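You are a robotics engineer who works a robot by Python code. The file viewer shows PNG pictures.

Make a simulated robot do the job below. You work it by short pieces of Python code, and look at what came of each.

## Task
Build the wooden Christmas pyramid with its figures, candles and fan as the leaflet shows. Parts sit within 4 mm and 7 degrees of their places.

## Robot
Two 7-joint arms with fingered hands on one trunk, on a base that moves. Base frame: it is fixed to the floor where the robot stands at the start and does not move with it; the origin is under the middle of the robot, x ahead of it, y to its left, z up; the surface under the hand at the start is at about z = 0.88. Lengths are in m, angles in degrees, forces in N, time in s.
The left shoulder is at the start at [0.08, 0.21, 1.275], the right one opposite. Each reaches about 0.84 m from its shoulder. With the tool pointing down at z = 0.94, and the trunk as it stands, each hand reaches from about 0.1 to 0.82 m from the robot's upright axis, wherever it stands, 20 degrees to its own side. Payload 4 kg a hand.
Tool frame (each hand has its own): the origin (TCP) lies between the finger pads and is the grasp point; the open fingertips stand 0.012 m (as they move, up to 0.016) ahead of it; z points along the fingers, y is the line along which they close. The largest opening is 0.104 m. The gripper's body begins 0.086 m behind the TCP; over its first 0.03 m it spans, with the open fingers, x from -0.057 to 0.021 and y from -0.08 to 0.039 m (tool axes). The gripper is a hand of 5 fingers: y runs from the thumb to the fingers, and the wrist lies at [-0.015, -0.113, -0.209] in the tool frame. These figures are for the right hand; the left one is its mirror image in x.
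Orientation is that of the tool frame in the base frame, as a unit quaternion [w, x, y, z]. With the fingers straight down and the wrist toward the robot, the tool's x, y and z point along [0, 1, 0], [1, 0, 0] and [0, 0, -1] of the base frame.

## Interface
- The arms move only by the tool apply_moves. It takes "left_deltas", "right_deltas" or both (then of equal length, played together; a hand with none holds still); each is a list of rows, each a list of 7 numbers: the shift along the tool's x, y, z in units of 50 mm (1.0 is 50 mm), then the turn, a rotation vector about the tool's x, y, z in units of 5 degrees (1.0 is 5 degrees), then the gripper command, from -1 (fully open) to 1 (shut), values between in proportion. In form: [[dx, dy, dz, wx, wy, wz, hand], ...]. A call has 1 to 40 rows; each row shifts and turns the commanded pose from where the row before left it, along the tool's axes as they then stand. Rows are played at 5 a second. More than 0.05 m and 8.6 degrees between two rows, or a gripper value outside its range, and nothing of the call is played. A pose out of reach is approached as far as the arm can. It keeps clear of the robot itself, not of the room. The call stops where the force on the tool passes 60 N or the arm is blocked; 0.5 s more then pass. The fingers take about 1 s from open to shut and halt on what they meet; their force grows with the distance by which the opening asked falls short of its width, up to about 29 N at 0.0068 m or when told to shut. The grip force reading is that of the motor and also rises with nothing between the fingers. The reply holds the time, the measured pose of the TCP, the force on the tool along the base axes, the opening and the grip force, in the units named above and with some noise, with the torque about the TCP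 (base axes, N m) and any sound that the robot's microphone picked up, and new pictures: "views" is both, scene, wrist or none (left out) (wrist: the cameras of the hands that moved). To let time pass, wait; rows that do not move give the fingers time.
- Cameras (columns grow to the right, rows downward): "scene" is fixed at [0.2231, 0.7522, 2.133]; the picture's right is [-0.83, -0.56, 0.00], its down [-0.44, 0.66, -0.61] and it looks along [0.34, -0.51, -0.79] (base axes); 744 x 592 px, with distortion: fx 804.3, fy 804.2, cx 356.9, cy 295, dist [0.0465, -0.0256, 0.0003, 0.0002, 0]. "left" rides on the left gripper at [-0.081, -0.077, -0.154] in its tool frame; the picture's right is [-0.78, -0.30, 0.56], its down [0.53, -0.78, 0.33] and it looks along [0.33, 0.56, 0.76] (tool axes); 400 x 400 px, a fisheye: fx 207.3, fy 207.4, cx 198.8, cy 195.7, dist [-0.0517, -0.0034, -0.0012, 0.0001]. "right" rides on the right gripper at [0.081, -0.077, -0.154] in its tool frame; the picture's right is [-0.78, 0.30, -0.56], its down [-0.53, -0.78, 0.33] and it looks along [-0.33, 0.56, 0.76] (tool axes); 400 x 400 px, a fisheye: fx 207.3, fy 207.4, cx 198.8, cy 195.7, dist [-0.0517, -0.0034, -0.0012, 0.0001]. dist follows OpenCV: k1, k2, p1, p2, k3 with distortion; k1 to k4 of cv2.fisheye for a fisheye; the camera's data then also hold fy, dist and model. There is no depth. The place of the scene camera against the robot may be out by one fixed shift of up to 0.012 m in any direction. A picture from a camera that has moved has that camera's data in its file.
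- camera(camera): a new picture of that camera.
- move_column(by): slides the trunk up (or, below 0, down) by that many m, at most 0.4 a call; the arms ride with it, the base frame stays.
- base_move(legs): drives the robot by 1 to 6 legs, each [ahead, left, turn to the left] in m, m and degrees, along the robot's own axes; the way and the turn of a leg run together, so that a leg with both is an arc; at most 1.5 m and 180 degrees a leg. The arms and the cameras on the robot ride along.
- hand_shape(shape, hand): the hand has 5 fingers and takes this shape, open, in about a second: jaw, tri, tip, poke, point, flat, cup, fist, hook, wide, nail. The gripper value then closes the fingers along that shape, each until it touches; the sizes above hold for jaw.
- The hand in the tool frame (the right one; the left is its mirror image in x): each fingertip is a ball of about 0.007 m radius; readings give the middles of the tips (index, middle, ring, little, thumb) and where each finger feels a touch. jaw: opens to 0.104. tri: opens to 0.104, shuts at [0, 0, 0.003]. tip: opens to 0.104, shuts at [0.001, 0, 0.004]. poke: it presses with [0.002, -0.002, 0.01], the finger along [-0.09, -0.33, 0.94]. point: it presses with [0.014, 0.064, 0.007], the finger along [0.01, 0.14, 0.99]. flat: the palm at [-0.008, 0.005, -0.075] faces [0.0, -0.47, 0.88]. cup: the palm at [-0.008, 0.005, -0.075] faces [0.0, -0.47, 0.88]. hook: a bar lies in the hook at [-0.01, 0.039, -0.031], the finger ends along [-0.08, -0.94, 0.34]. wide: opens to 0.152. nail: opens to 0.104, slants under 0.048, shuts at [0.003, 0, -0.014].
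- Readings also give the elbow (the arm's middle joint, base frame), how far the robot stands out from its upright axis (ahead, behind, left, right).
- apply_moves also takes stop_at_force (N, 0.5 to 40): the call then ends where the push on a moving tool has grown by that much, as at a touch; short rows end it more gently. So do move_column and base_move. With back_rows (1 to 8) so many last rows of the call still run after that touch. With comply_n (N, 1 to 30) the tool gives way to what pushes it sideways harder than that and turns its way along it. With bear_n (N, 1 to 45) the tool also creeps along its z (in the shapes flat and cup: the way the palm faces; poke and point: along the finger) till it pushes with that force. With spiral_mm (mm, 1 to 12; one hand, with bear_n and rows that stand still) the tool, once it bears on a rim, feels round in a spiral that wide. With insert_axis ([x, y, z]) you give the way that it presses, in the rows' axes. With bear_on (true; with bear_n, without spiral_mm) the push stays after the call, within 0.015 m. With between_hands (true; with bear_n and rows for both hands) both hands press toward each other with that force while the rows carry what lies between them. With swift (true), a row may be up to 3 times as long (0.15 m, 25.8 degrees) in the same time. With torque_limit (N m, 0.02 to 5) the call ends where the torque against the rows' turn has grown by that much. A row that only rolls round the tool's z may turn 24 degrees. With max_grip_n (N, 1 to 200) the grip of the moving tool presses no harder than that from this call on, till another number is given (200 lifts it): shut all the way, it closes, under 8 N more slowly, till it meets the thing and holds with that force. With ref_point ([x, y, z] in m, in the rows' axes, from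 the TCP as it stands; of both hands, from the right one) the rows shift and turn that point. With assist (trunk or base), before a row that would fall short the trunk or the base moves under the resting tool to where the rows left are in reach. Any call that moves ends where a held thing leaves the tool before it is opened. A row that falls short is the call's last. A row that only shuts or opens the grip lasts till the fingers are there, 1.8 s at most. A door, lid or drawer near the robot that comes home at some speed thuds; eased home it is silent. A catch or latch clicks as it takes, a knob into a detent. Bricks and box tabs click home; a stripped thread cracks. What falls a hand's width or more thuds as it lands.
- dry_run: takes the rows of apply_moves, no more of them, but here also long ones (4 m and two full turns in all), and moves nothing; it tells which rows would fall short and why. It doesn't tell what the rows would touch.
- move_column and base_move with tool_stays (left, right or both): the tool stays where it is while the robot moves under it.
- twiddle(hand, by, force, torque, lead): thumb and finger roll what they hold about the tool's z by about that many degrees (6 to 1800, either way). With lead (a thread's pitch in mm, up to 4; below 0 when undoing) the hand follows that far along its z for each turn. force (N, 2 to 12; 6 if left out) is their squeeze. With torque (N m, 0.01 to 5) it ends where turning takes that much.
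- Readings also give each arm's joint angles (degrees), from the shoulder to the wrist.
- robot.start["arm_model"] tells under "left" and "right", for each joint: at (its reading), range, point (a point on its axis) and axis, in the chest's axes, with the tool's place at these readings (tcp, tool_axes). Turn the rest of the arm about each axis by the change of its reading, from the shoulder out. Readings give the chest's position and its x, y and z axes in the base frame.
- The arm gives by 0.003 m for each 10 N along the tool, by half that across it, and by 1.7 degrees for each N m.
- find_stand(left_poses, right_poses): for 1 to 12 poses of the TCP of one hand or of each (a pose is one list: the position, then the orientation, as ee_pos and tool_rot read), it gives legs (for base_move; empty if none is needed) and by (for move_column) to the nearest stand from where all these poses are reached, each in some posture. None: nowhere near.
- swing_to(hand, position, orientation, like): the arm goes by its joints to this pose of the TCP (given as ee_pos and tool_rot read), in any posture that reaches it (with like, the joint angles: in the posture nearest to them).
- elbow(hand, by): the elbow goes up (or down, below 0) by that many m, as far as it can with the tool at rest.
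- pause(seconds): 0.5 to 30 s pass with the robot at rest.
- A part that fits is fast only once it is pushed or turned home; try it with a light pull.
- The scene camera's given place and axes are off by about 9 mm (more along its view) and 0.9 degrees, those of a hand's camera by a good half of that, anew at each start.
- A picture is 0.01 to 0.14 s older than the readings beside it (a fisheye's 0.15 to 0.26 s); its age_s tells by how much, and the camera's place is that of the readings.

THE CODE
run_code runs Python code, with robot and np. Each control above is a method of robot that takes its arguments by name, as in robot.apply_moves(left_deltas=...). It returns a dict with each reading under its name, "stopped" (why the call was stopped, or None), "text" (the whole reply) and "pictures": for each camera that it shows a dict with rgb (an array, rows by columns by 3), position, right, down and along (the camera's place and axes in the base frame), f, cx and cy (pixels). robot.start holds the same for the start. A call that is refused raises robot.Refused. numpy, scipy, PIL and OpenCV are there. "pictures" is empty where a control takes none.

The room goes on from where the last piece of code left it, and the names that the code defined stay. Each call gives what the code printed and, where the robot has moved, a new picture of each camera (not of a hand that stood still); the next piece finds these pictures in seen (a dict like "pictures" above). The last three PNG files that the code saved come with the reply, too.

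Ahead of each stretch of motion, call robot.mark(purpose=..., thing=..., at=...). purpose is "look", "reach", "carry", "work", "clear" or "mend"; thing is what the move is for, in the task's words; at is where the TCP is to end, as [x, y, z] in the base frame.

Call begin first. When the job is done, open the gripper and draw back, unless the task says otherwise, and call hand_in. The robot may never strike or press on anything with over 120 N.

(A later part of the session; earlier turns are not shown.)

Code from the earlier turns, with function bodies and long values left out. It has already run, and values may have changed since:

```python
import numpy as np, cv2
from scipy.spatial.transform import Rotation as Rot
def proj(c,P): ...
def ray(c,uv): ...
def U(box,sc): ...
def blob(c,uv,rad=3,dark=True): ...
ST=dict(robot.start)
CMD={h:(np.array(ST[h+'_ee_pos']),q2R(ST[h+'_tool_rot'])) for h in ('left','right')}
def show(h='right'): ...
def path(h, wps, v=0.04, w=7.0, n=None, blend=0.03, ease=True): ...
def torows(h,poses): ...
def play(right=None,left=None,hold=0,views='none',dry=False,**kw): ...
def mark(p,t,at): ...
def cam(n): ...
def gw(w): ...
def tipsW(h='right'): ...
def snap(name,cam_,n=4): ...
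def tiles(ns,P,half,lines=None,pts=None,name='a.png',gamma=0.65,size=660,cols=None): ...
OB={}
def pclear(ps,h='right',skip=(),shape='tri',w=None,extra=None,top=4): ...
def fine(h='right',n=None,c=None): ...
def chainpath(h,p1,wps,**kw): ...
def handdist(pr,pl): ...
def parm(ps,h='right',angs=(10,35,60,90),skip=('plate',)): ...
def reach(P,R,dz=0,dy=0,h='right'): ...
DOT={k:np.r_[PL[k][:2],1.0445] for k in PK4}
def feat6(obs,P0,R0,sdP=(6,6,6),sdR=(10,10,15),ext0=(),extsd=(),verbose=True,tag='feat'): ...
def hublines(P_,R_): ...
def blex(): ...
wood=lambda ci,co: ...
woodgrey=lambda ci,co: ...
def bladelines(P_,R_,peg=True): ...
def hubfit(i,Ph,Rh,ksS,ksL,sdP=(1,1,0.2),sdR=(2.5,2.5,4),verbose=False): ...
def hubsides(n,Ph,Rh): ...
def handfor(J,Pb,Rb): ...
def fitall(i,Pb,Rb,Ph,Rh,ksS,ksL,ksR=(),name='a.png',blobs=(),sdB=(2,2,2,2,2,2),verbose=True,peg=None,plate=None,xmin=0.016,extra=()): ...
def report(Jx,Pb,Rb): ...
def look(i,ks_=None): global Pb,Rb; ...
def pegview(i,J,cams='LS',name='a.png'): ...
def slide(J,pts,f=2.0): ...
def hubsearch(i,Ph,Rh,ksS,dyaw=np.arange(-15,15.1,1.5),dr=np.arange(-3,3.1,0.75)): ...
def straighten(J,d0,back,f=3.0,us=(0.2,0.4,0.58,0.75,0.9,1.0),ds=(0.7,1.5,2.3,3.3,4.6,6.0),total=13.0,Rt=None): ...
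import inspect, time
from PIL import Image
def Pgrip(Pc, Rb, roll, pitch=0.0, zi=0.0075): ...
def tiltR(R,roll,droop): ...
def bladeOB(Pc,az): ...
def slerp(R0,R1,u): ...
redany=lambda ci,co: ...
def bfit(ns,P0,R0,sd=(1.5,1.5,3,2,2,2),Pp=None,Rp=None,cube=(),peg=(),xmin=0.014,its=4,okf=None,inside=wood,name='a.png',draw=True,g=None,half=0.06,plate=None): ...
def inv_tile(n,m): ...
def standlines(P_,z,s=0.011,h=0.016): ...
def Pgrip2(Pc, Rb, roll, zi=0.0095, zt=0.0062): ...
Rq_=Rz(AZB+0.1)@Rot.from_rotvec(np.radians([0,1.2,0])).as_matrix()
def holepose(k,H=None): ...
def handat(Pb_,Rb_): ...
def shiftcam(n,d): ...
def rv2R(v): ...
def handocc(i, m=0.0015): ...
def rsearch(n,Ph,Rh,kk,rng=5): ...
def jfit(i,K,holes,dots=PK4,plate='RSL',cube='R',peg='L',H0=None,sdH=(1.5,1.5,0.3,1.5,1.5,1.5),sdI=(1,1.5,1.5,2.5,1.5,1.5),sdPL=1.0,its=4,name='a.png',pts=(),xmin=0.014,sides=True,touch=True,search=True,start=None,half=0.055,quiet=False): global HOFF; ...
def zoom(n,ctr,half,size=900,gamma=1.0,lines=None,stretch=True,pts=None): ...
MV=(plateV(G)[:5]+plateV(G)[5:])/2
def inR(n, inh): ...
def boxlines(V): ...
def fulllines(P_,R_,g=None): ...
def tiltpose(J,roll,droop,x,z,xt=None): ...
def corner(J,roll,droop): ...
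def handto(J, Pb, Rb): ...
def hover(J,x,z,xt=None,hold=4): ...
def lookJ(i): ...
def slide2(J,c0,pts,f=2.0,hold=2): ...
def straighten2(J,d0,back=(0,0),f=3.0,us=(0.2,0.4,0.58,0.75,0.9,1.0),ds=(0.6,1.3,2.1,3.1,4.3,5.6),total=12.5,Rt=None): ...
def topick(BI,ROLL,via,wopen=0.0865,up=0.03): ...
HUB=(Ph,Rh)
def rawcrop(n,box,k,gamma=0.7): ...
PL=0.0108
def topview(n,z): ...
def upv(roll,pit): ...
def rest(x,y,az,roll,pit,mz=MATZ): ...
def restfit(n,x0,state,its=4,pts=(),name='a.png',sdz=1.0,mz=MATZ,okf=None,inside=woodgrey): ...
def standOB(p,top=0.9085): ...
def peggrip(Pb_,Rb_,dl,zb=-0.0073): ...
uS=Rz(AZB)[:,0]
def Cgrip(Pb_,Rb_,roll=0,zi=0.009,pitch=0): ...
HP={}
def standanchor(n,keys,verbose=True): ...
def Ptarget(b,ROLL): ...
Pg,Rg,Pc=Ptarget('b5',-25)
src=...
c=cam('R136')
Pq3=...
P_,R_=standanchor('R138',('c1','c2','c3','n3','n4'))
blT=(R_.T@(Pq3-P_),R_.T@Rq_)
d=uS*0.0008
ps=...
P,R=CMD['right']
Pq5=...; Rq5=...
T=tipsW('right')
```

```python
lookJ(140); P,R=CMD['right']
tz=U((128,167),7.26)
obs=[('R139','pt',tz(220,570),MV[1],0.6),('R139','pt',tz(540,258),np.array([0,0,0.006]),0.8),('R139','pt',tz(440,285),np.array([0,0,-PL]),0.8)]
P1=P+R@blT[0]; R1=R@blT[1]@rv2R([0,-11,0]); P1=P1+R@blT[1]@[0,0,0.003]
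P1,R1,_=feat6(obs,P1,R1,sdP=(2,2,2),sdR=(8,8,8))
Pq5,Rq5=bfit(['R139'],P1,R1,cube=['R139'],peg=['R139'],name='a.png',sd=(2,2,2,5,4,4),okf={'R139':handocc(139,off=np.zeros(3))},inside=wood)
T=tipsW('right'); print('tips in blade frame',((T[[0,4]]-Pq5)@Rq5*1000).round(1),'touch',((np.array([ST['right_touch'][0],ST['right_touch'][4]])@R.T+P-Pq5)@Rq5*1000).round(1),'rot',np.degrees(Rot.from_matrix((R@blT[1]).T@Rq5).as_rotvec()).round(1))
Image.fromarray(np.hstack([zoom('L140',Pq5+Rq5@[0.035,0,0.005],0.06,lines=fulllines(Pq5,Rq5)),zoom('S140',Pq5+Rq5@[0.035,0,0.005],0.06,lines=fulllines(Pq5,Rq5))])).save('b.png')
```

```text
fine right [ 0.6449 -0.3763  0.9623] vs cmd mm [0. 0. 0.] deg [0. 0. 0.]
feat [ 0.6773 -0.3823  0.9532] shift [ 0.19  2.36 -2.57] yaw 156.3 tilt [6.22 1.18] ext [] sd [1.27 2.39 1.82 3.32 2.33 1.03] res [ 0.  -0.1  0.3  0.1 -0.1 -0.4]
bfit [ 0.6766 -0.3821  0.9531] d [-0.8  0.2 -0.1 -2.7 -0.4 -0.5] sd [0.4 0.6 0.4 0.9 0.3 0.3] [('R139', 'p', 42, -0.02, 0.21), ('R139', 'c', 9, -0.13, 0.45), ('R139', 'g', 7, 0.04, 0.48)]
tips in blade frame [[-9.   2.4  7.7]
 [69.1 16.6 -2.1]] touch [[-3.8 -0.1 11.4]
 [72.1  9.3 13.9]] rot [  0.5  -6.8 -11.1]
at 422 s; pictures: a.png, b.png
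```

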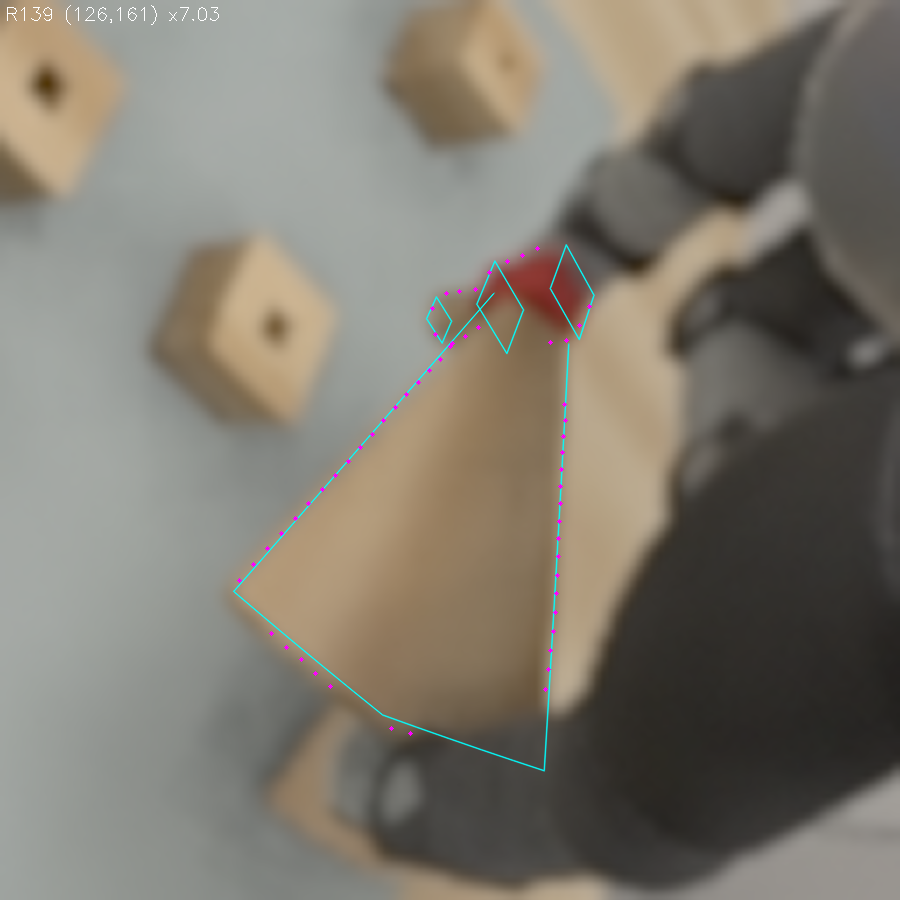

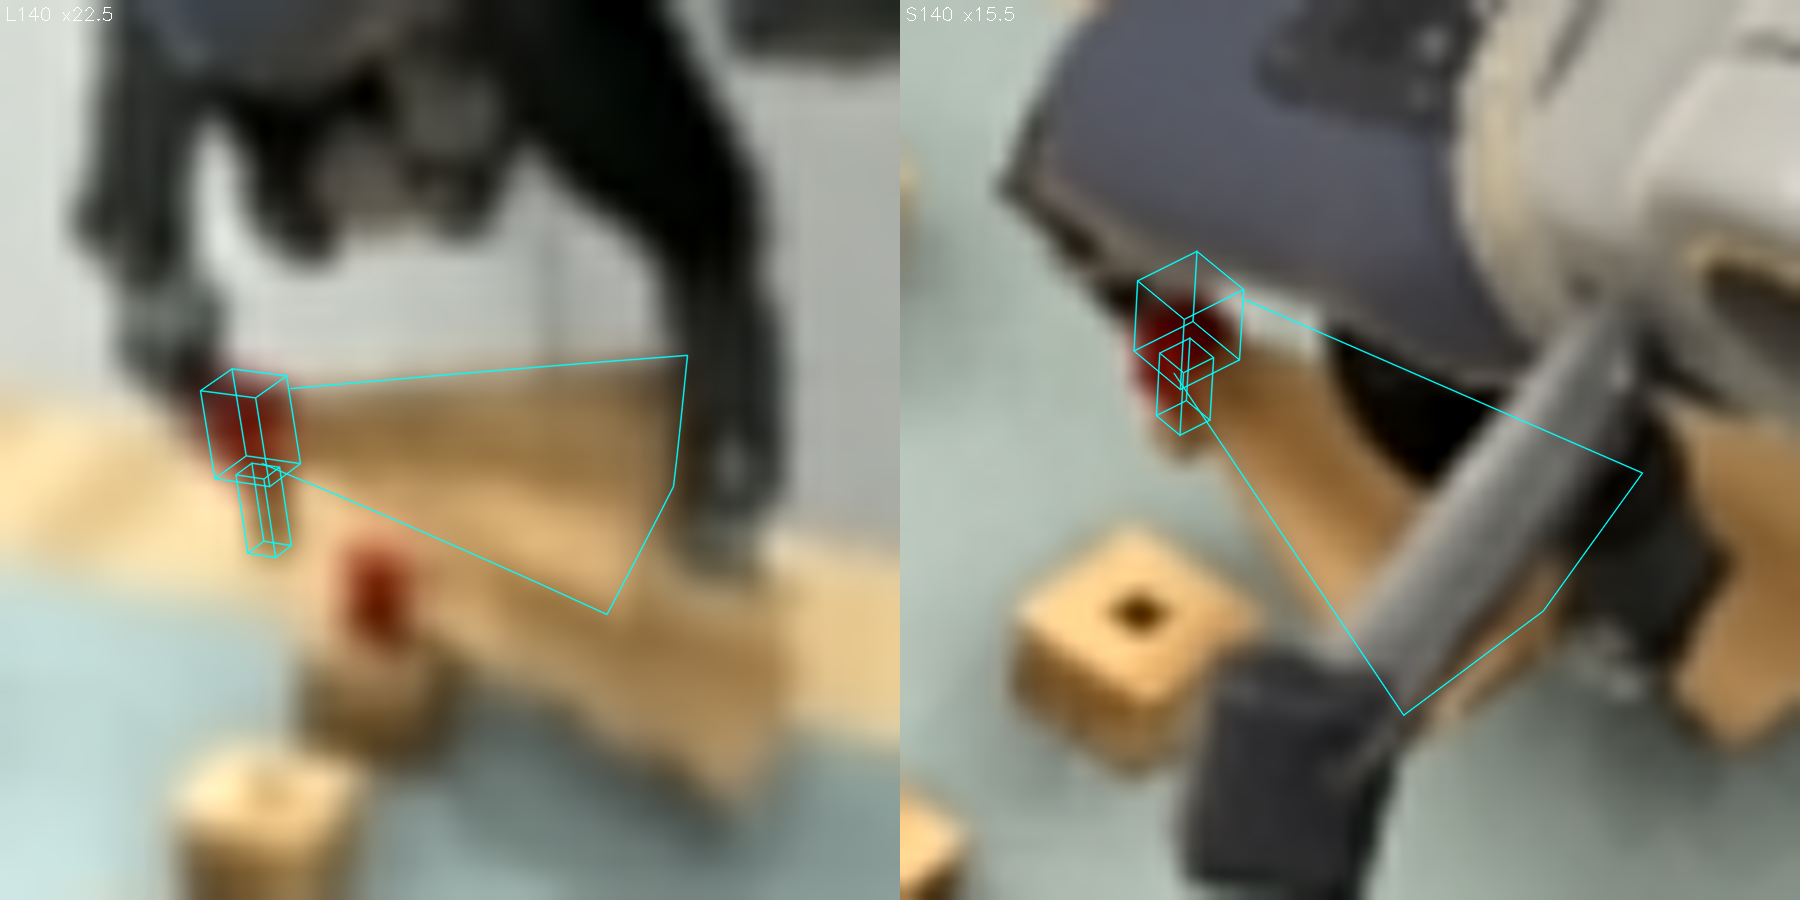

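```python
P,R=CMD['right']; blT=(R.T@(Pq5-P),R.T@Rq5)
Ph,Rh=hubsearch(140,*HUB,(1,2,3,4),dr=np.arange(-3,3.1,1),dyaw=np.arange(-4.5,4.6,1.5)); Ph,Rh=hubfit(140,Ph,Rh,(1,2,3,4),(1,2,3,4),sdP=(2,2,0.3),verbose=True); HUB=(Ph,Rh)
OB['blade5']=standOB(Pq3); OB['fan17']=bladeOB(holepose(0)['Hk']+[0,0,0.002],15); OB['fan317']=bladeOB(holepose(5)['Hk']+[0,0,0.002],315)
K=4; RO,DR=10,-9
Jh=holepose(K); Pt,Rt_=handat(*tiltpose(Jh,RO,DR,2.5,9)); Pf,Rf=handat(Jh['Hk'],Jh['Rk']); print(Pt,reach(Pt,Rt_)[0],reach(Pf,Rf)[0])
ps=path('right',[(P+[0.002,0.01,0.07],slerp(R,Rt_,0.1)),(np.array([0.67,-0.21,1.15]),slerp(R,Rt_,0.6)),(Pt+[0,-0.012,0.03],slerp(R,Rt_,0.97)),(Pt,Rt_)],v=0.028,w=6,blend=0.03)
print(len(ps),pclear(ps,'right',shape='tip',w=0.070,extra=blex(),top=7),parm(ps,'right'),min(handdist(ps,[CMD['left']])))
txt=robot.dry_run(right_deltas=torows('right',chainpath('right',ps,[(Pf,Rf)],v=0.01,w=3)))['text']; print(txt); assert 'every row' in txt
mark('carry','fan blade 5',Pf)
r=play(right=ps,hold=4); show('right'); print(ST['right_fingertips'],ST['right_touch'],ST['right_joint angles'])
lookJ(141); P,R=CMD['right']; Pb=P+R@blT[0]; Rb=R@blT[1]
L_=bladelines(Pb,Rb)+hublines(*HUB)
tiles(['R141','S141','L141'],Pb+Rb@[0.02,0,-0.008],0.07,size=640,gamma=0.6,lines=L_,pts=np.array([DOT[k] for k in DOT]),name='a.png')
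tiles(['R141','S141','L141'],Pb+Rb@[-0.005,0,-0.012],0.03,size=640,gamma=0.6,name='b.png')
```

```text
feat [0.7042 0.0072 1.1109] shift [-0.02 -0.13  0.06] yaw 14.7 tilt [2.97 0.31] ext [] sd [0.15 0.26 0.23 0.67 0.51 0.5 ] res [ 0.2  0.8 -0.1 -0.4 -0.5 -0.2  1.1 -0.4  0.5  2.  -0.3 -1.8  0.7  0.1  0.8  0.2  0.1  2.3 -2.3 -1.7 -3.  -2.1  0.7  0.6  0.   0.7]
[ 0.6995 -0.0407  1.1439] 50.53708474625991 54.02345579529979
21 [(6.9, 'fan317', 'held', 20), (10.7, 'hub', 'held', 20), (12.4, 'fan17', 'index', 20), (23.5, 'spindle', 'held', 20), (37.7, 'blade5', 'held', 0), (43.2, 'blade6', 'thumb', 0), (55.7, 'table', 'held', 0)] (113, 'table', 10, 0) 138
every row is in reach
right fingertips at the last pose, as now bent (base frame): [[0.704, 0.0, 1.117], [0.684, -0.049, 1.173], [0.696, -0.055, 1.184], [0.705, -0.058, 1.194], [0.696, -0.079, 1.108]]
t 426.9 right P [ 0.6973 -0.0377  1.1415] err mm [-2.2  3.  -2.4] rot err [-0.2  -0.25 -0.26] F [0.2, -0.5, 0.2] T [0.0, 0.0, 0.03] w 0.0695 gf 9.1 stopped None
[[-0.0005, 0.0411, 0.0051], [-0.0086, -0.002, -0.0594], [-0.0249, -0.0044, -0.0648], [-0.0374, -0.0059, -0.0711], [-0.0005, -0.0389, 0.0026]] [[0.0015, 0.0368, 0.0002], None, None, None, [0.0004, -0.0382, -0.0152]] [27.7, 54.2, -57.4, 98.1, 54.2, -76.9, -48.1]
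fine right [ 0.698  -0.0389  1.1422] vs cmd mm [-1.4  1.9 -1.7] deg [-0.26 -0.22 -0.24]
at 427 s; pictures: scene, right, a.png, b.png
```

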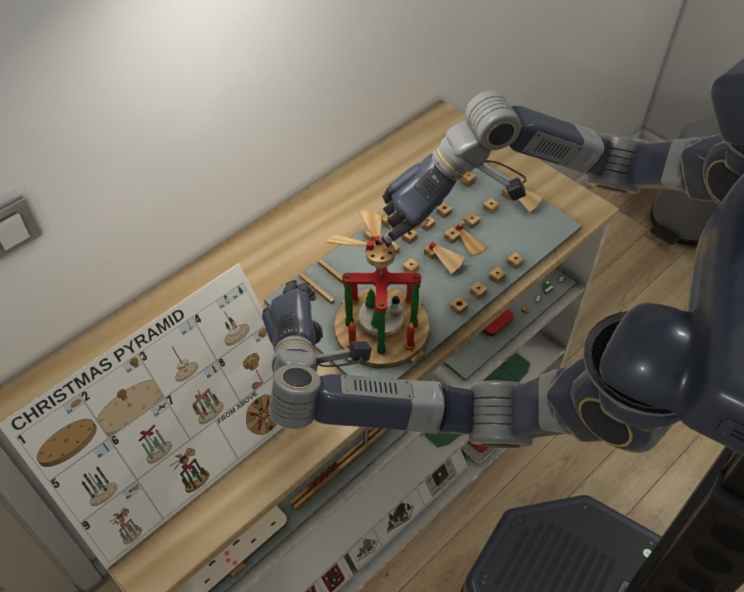

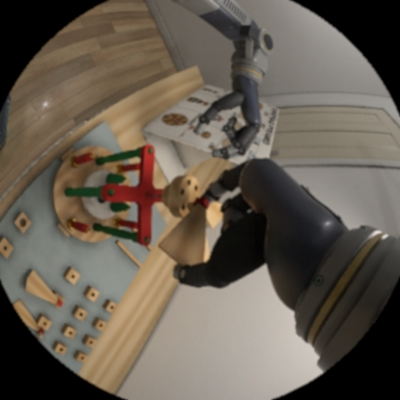

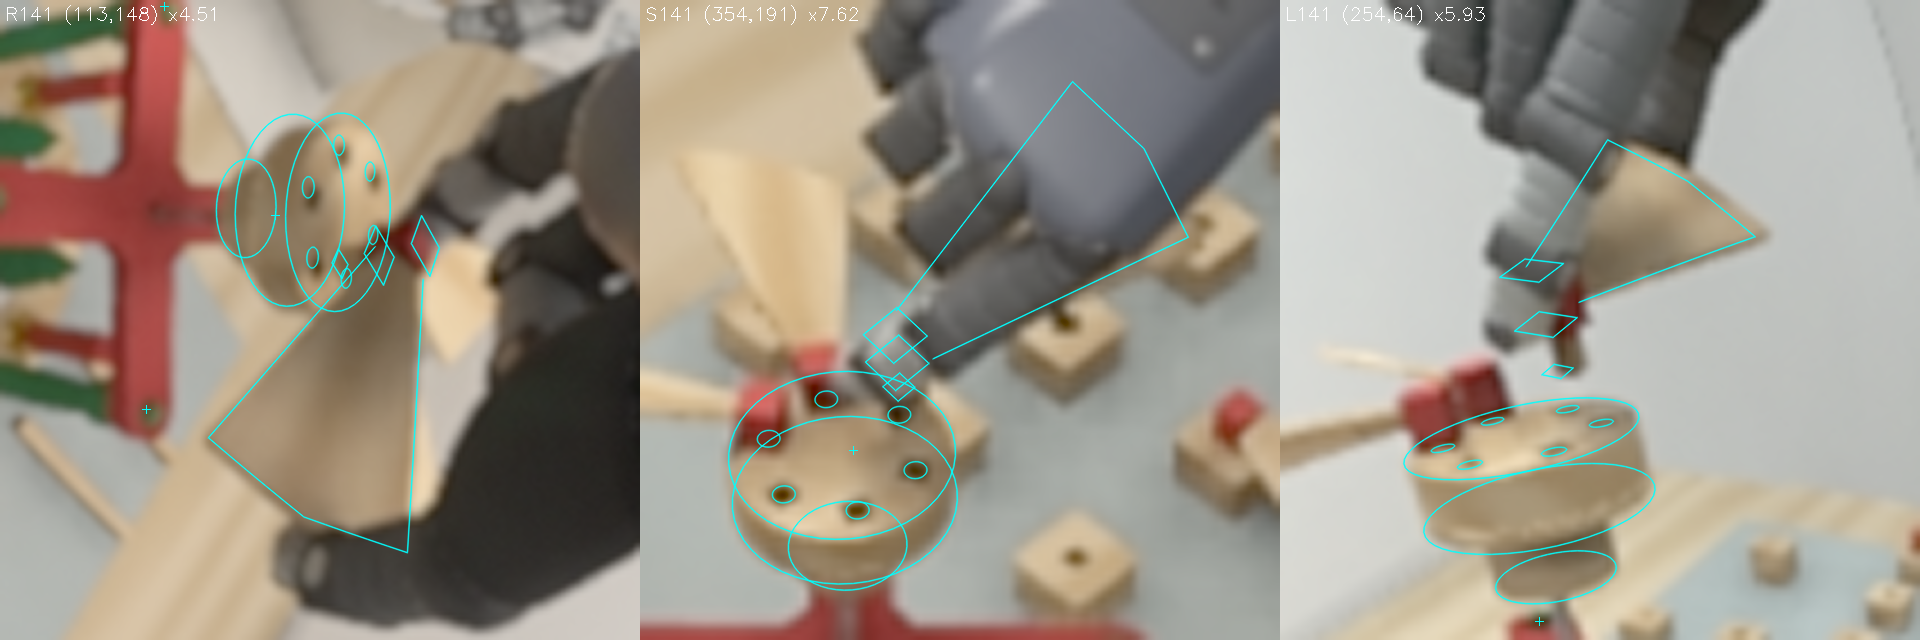

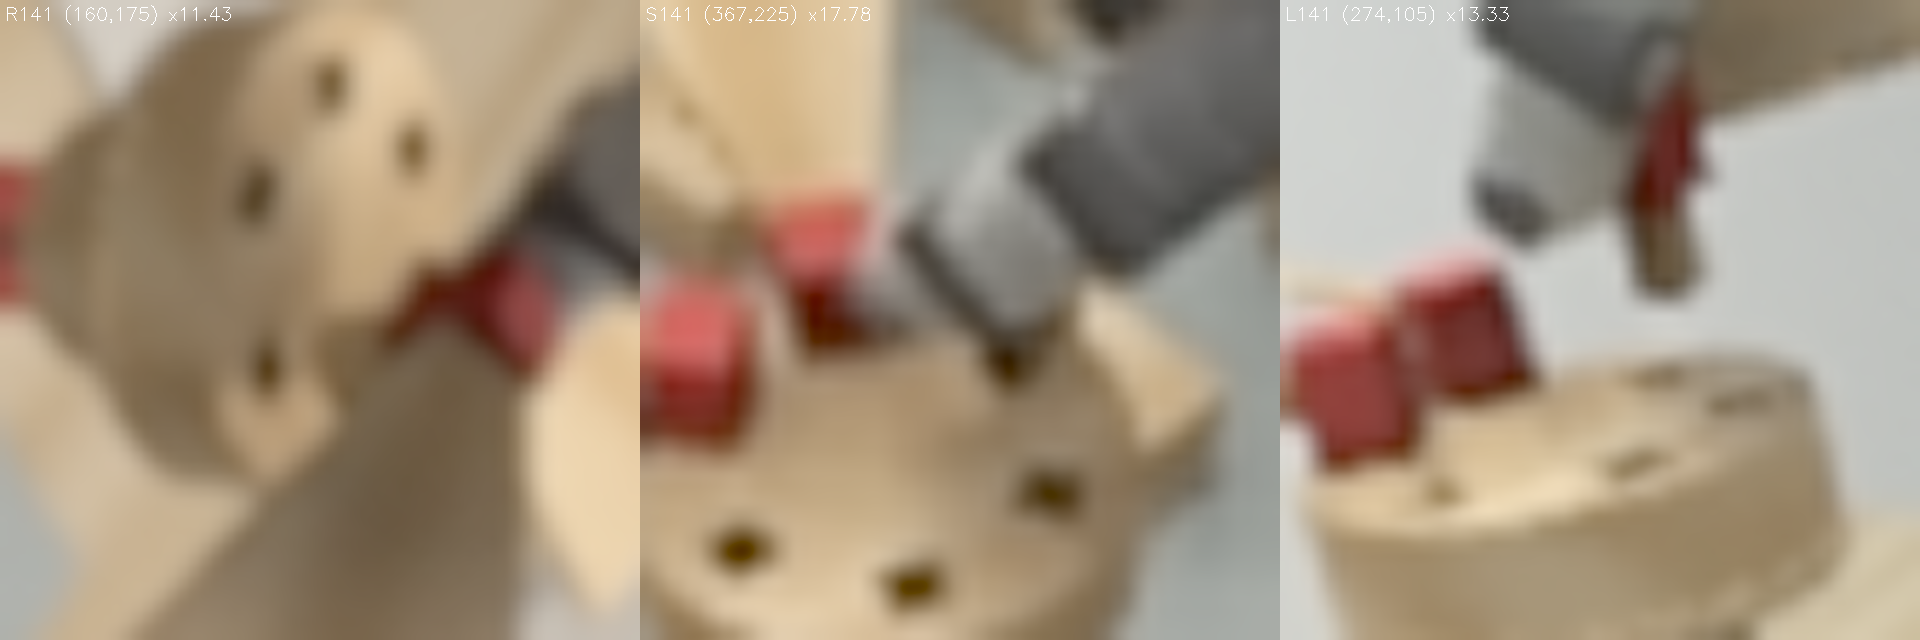

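```python
J=jfit(141,4,{'R':(1,2,3,4),'S':(1,2,3),'L':(1,2,3,4)},dots=('p_nl','p_nr','p_fr'),plate='RL',sdPL=0.3,clean=[('R139','pcg')],touch=False,sdI=(1.5,1.5,2,2.5,1.5,1.5))
print(corner(J,RO,DR)); print('tips in blade',((np.array(ST['right_fingertips'])[[0,4]]-J['inh'][0])@J['inh'][1]*1e3).round(1))
```

```text
pts [('Rh', -0.3, 0.0), ('Rh', 2.8, -0.6), ('Rh', 0.0, -0.5), ('Rh', -0.8, 1.8), ('Sh', 1.5, -0.2), ('Sh', -0.0, 0.0), ('Sh', 0.1, -0.1), ('Lh', 0.8, 2.2), ('Lh', -1.7, 0.2), ('Lh', -1.4, 0.8), ('Lh', -0.6, -0.8), ('Rd', -0.5, 0.5), ('Rd', -0.2, -0.2), ('Rd', 0.5, -0.0)]
edges [('Rp', 44, 1.2), ('Rc', 12, 1.6), ('Lp', 17, 1.1), ('Lg', 8, 0.6), ('Rp', 23, 0.9), ('Rc', 12, 0.9), ('Rg', 6, 0.7)] rest []
hub [0.704  0.0073 1.111 ] yaw 14.8 tilt [ 3.1 -0.7] hand off [-2.3  1.8 -0.7 -0.1  0.  -0.1] in hand [ 1.7 -1.2  1.2  1.2  0.2 -0.3] frame [0.1 1.3] peg 11.0 grow [-0.13 -0.   -0.07 -0.27 -0.07  0.  ]
tip-hole [ 0.97 -3.03  8.37] sd [0.26 0.3  0.35] roll,droop,yaw [ 11.9 -10.   -0.7] sd [0.8 0.3 0.3]
[ 1.3031 -2.6252  7.4272]
tips in blade [[-10.7   3.7   6.4]
 [ 67.4  18.1  -3.4]]
at 427 s; pictures: a.png
```

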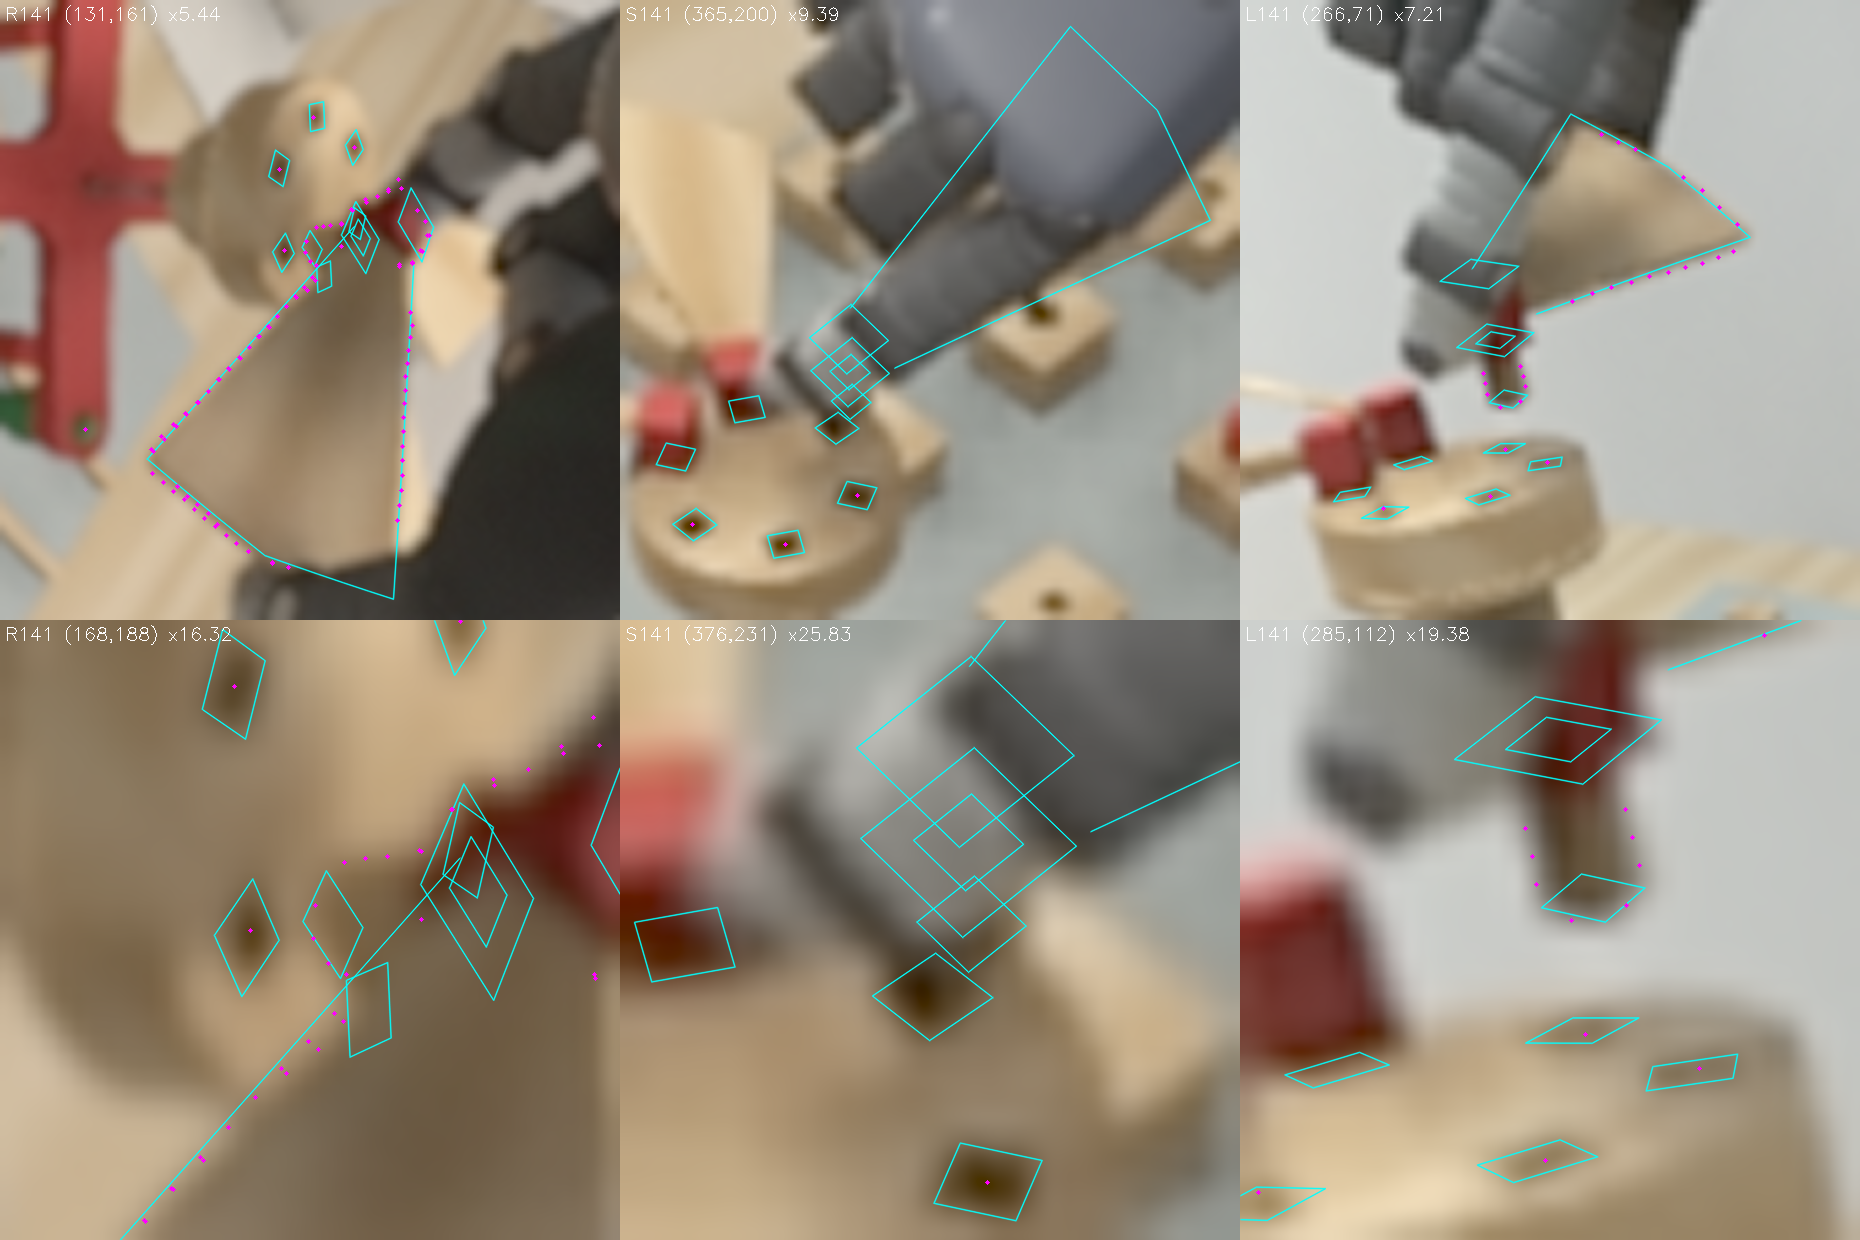

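```python
RO,DR=12,-10; HUB=(J['Ph'],J['Rh']); blT=J['inh']; PL=J['pl']; Ja=J
r=hover(J,1.9,1.6,xt=1.5); lookJ(142)
J=jfit(142,4,{'R':(1,2,3),'S':(1,2,3),'L':(1,2,3)},op=(Ja['x'][6:9],0.6),dots=('p_nl','p_nr','p_fr'),plate='RL',sdPL=0.2,clean=[('R139','pcg')],sdI=(0.4,0.4,0.4,0.7,0.5,0.5),sdH=(0.7,0.7,0.2,0.7,0.7,0.7),touch=False,search=False)
print('corner',corner(J,RO,DR),ST['right_touch'])
```

```text
move [ 3.8 -1.6 -6. ] [-0.1 -0.   0.7]
t 428.9 right P [ 0.7006 -0.0403  1.1358] err mm [-1.2  0.1 -0.3] rot err [0.06 0.15 0.49] F [-1.3, -0.1, 0.1] T [0.0, 0.0, 0.0] w 0.0689 gf 8.8 stopped None
fine right [ 0.701  -0.0407  1.1365] vs cmd mm [-0.8 -0.3  0.3] deg [0.13 0.18 0.47]
pts [('Rh', -0.5, -0.4), ('Rh', 0.8, 0.7), ('Rh', -0.7, -0.4), ('Sh', 1.2, -0.3), ('Sh', -0.0, -0.6), ('Sh', -0.7, 0.3), ('Lh', 0.8, 1.7), ('Lh', -0.6, -0.1), ('Lh', -0.7, 0.2), ('Rd', -0.3, 0.3), ('Rd', 0.1, -0.3), ('Rd', -0.2, 0.3)]
edges [('Rp', 42, 1.1), ('Rc', 11, 1.7), ('Lp', 16, 1.0), ('Lg', 8, 0.6), ('Rp', 22, 0.7), ('Rc', 10, 0.8), ('Rg', 6, 0.7)] rest []
hub [0.7041 0.0074 1.1112] yaw 14.9 tilt [ 3.4 -0.6] hand off [-1.6  1.8 -0.5 -0.   0.  -0.3] in hand [-0.1 -0.1  0.1  0.8 -0.1 -0. ] frame [0.3 1.9] peg 11.0 grow [-0.19 -0.   -0.1  -0.23 -0.06 -0.01]
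tip-hole [1.98 0.81 3.01] sd [0.24 0.26 0.35] roll,droop,yaw [12.8 -9.7  0.2] sd [0.7 0.2 0.2]
corner [2.3462 1.1896 2.04  ] [[0.0007, 0.0368, 0.0001], None, None, None, [0.0001, -0.0381, -0.0165]]
at 429 s; pictures: scene, right, a.png
```

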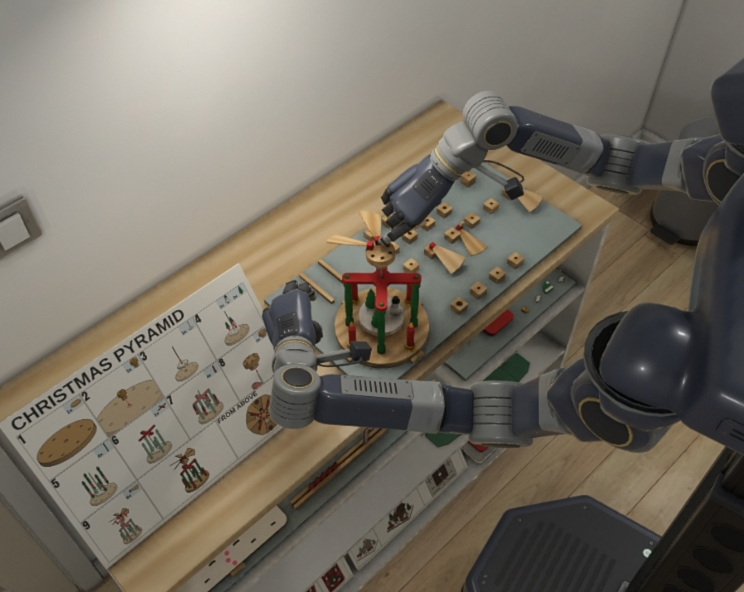

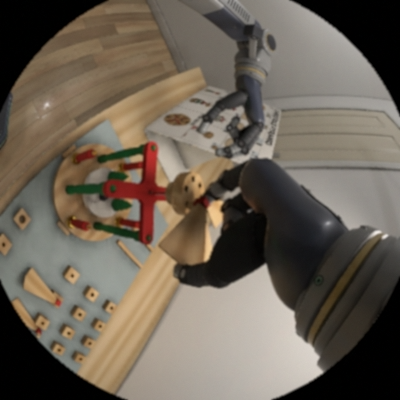

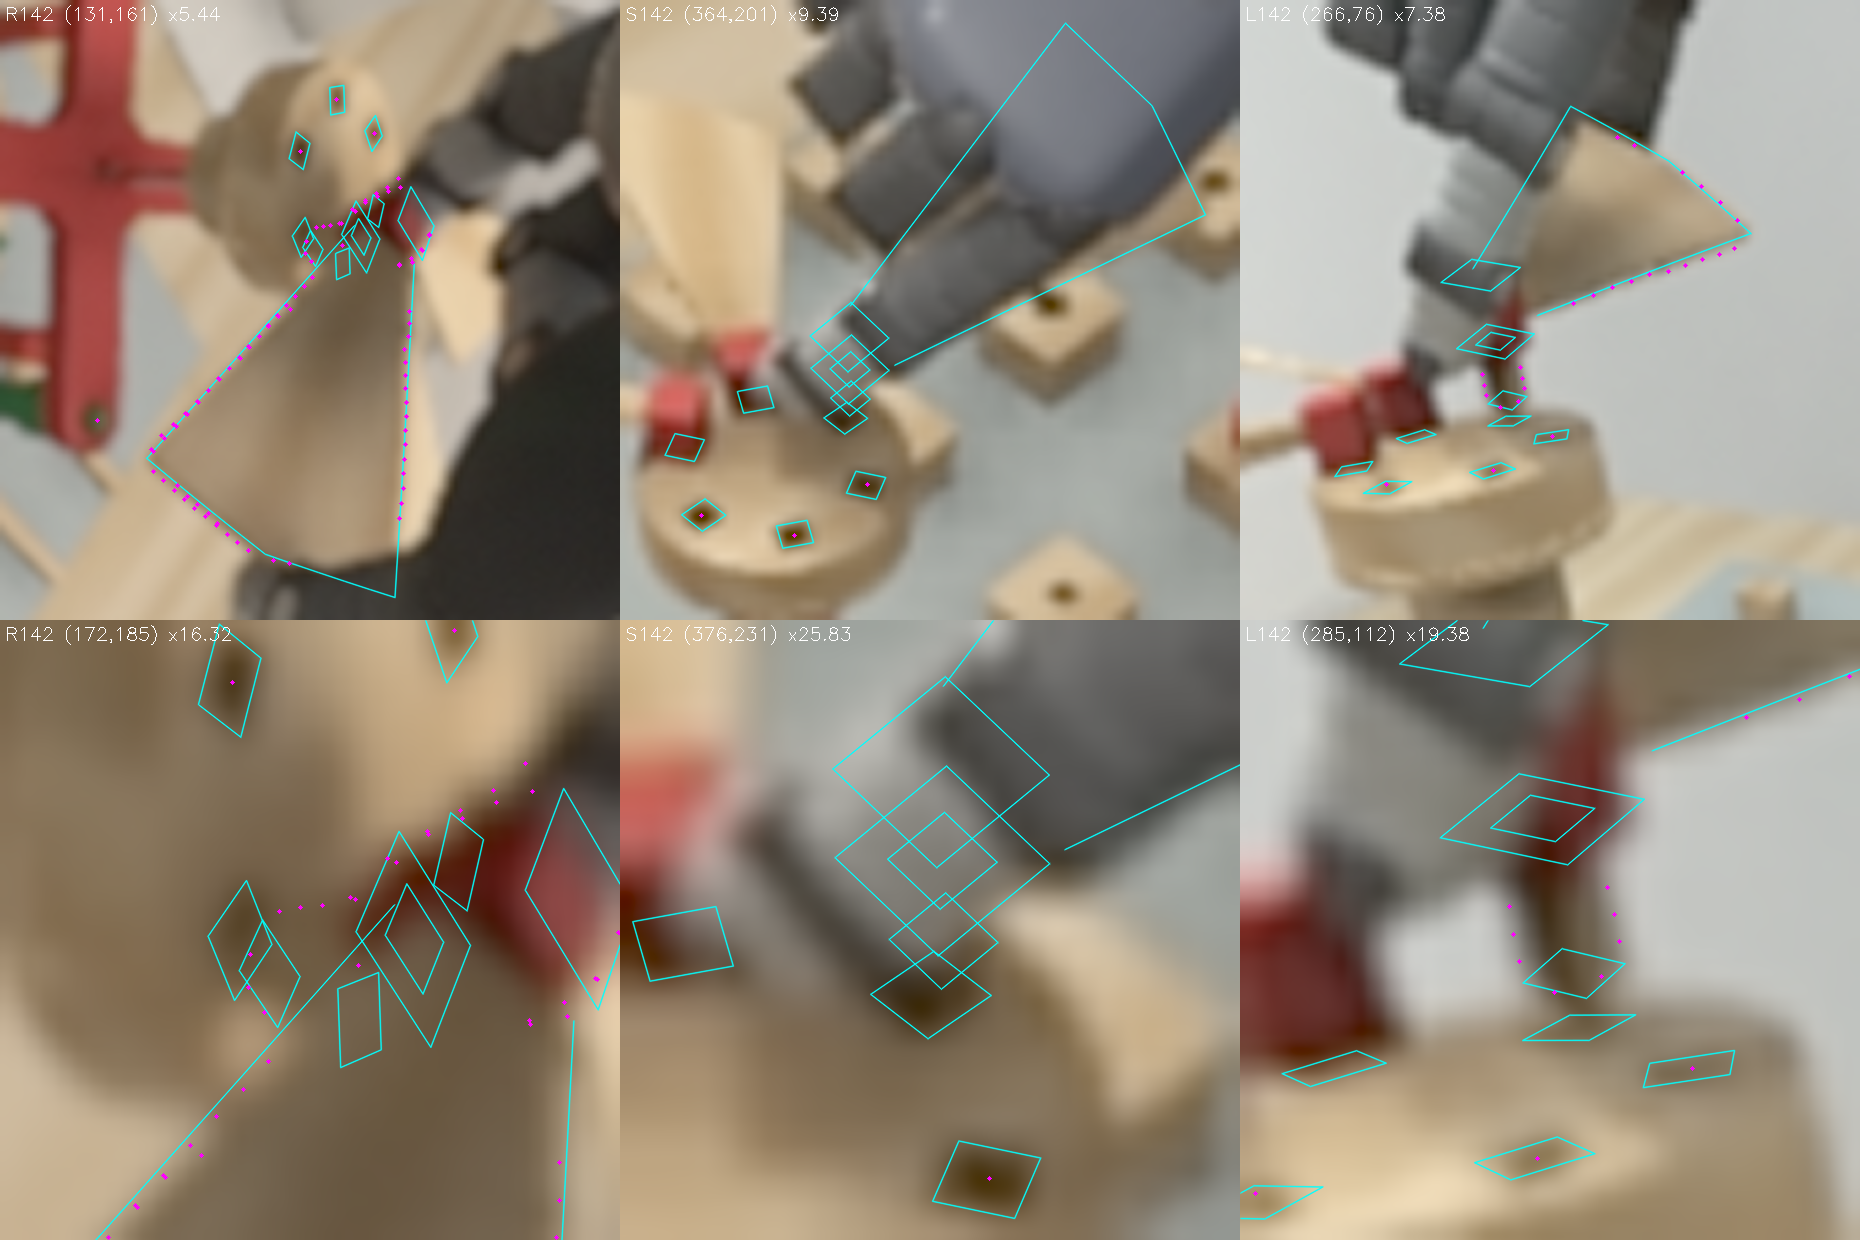

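```python
Jb=J; mark('work','fan blade 5 (peg into the hub)',Pf)
r=slide2(Jb,corner(Jb,RO,DR),[(1.9,1.4,0.9),(1.5,1.4,-0.1),(1.0,0.9,-0.7),(0.4,0.4,-1.3),(-0.2,-0.2,-1.9),(-0.7,-0.6,-2.5),(-1.0,-0.8,-3.0)],hold=3)
lookJ(143)
J=jfit(143,4,{'R':(2,3),'S':(1,2,3),'L':(1,2,3)},op=(Jb['x'][6:9],0.6),dots=('p_nl','p_nr','p_fr'),plate='RL',sdPL=0.2,sdI=(0.4,0.4,0.4,2,0.7,0.7),sdH=(1.5,1.5,0.2,2,2,2),touch=False,search=False)
print('corner',corner(J,RO,DR),ST['right_touch'])
```

```text
t 430.7 right P [ 0.7009 -0.038   1.1328] err mm [0. 0. 0.] rot err [0. 0. 0.] F [-0.1, -0.1, -0.8] T [0.01, -0.01, 0.01] w 0.0689 gf 8.6 stopped stopped in row 6 (right hand): the force on the tool changed by as much as was asked; the commanded pose now lies on the row's line, as far along as the tool got
fine right [ 0.701  -0.0386  1.1327] vs cmd mm [ 0.1 -0.6 -0.1] deg [ 0.04  0.03 -0.01]
pts [('Rh', 1.0, -0.7), ('Rh', -1.2, 0.4), ('Sh', 2.2, -0.1), ('Sh', 0.2, -0.3), ('Sh', 1.0, -0.1), ('Lh', -0.7, 1.4), ('Lh', -1.2, 0.5), ('Lh', -0.6, 0.2), ('Rd', -0.4, 1.0), ('Rd', -0.1, -0.2), ('Rd', -0.1, -0.3)]
edges [('Rp', 41, 0.8), ('Rc', 8, 1.7), ('Lp', 15, 1.2), ('Lg', 8, 0.6)] rest []
hub [0.7041 0.0075 1.1112] yaw 14.6 tilt [ 4.1 -1. ] hand off [-1.7  1.5 -0.4  0.1 -0.  -0.1] in hand [ 0.2  0.1  0.1  2.  -0.2 -0.3] frame [0.6 1.8] peg 10.9 grow [-0.23 -0.   -0.   -0.3   0.06 -0.18]
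tip-hole [ 0.5   0.84 -0.3 ] sd [0.35 0.35 0.5 ] roll,droop,yaw [14.9 -9.9  0.6] sd [1.2 0.3 0.3]
corner [ 0.8957  1.2335 -1.3641] [[0.0015, 0.037, -0.0001], None, None, None, [0.0005, -0.0385, -0.0158]]
at 431 s; pictures: scene, right, a.png
```

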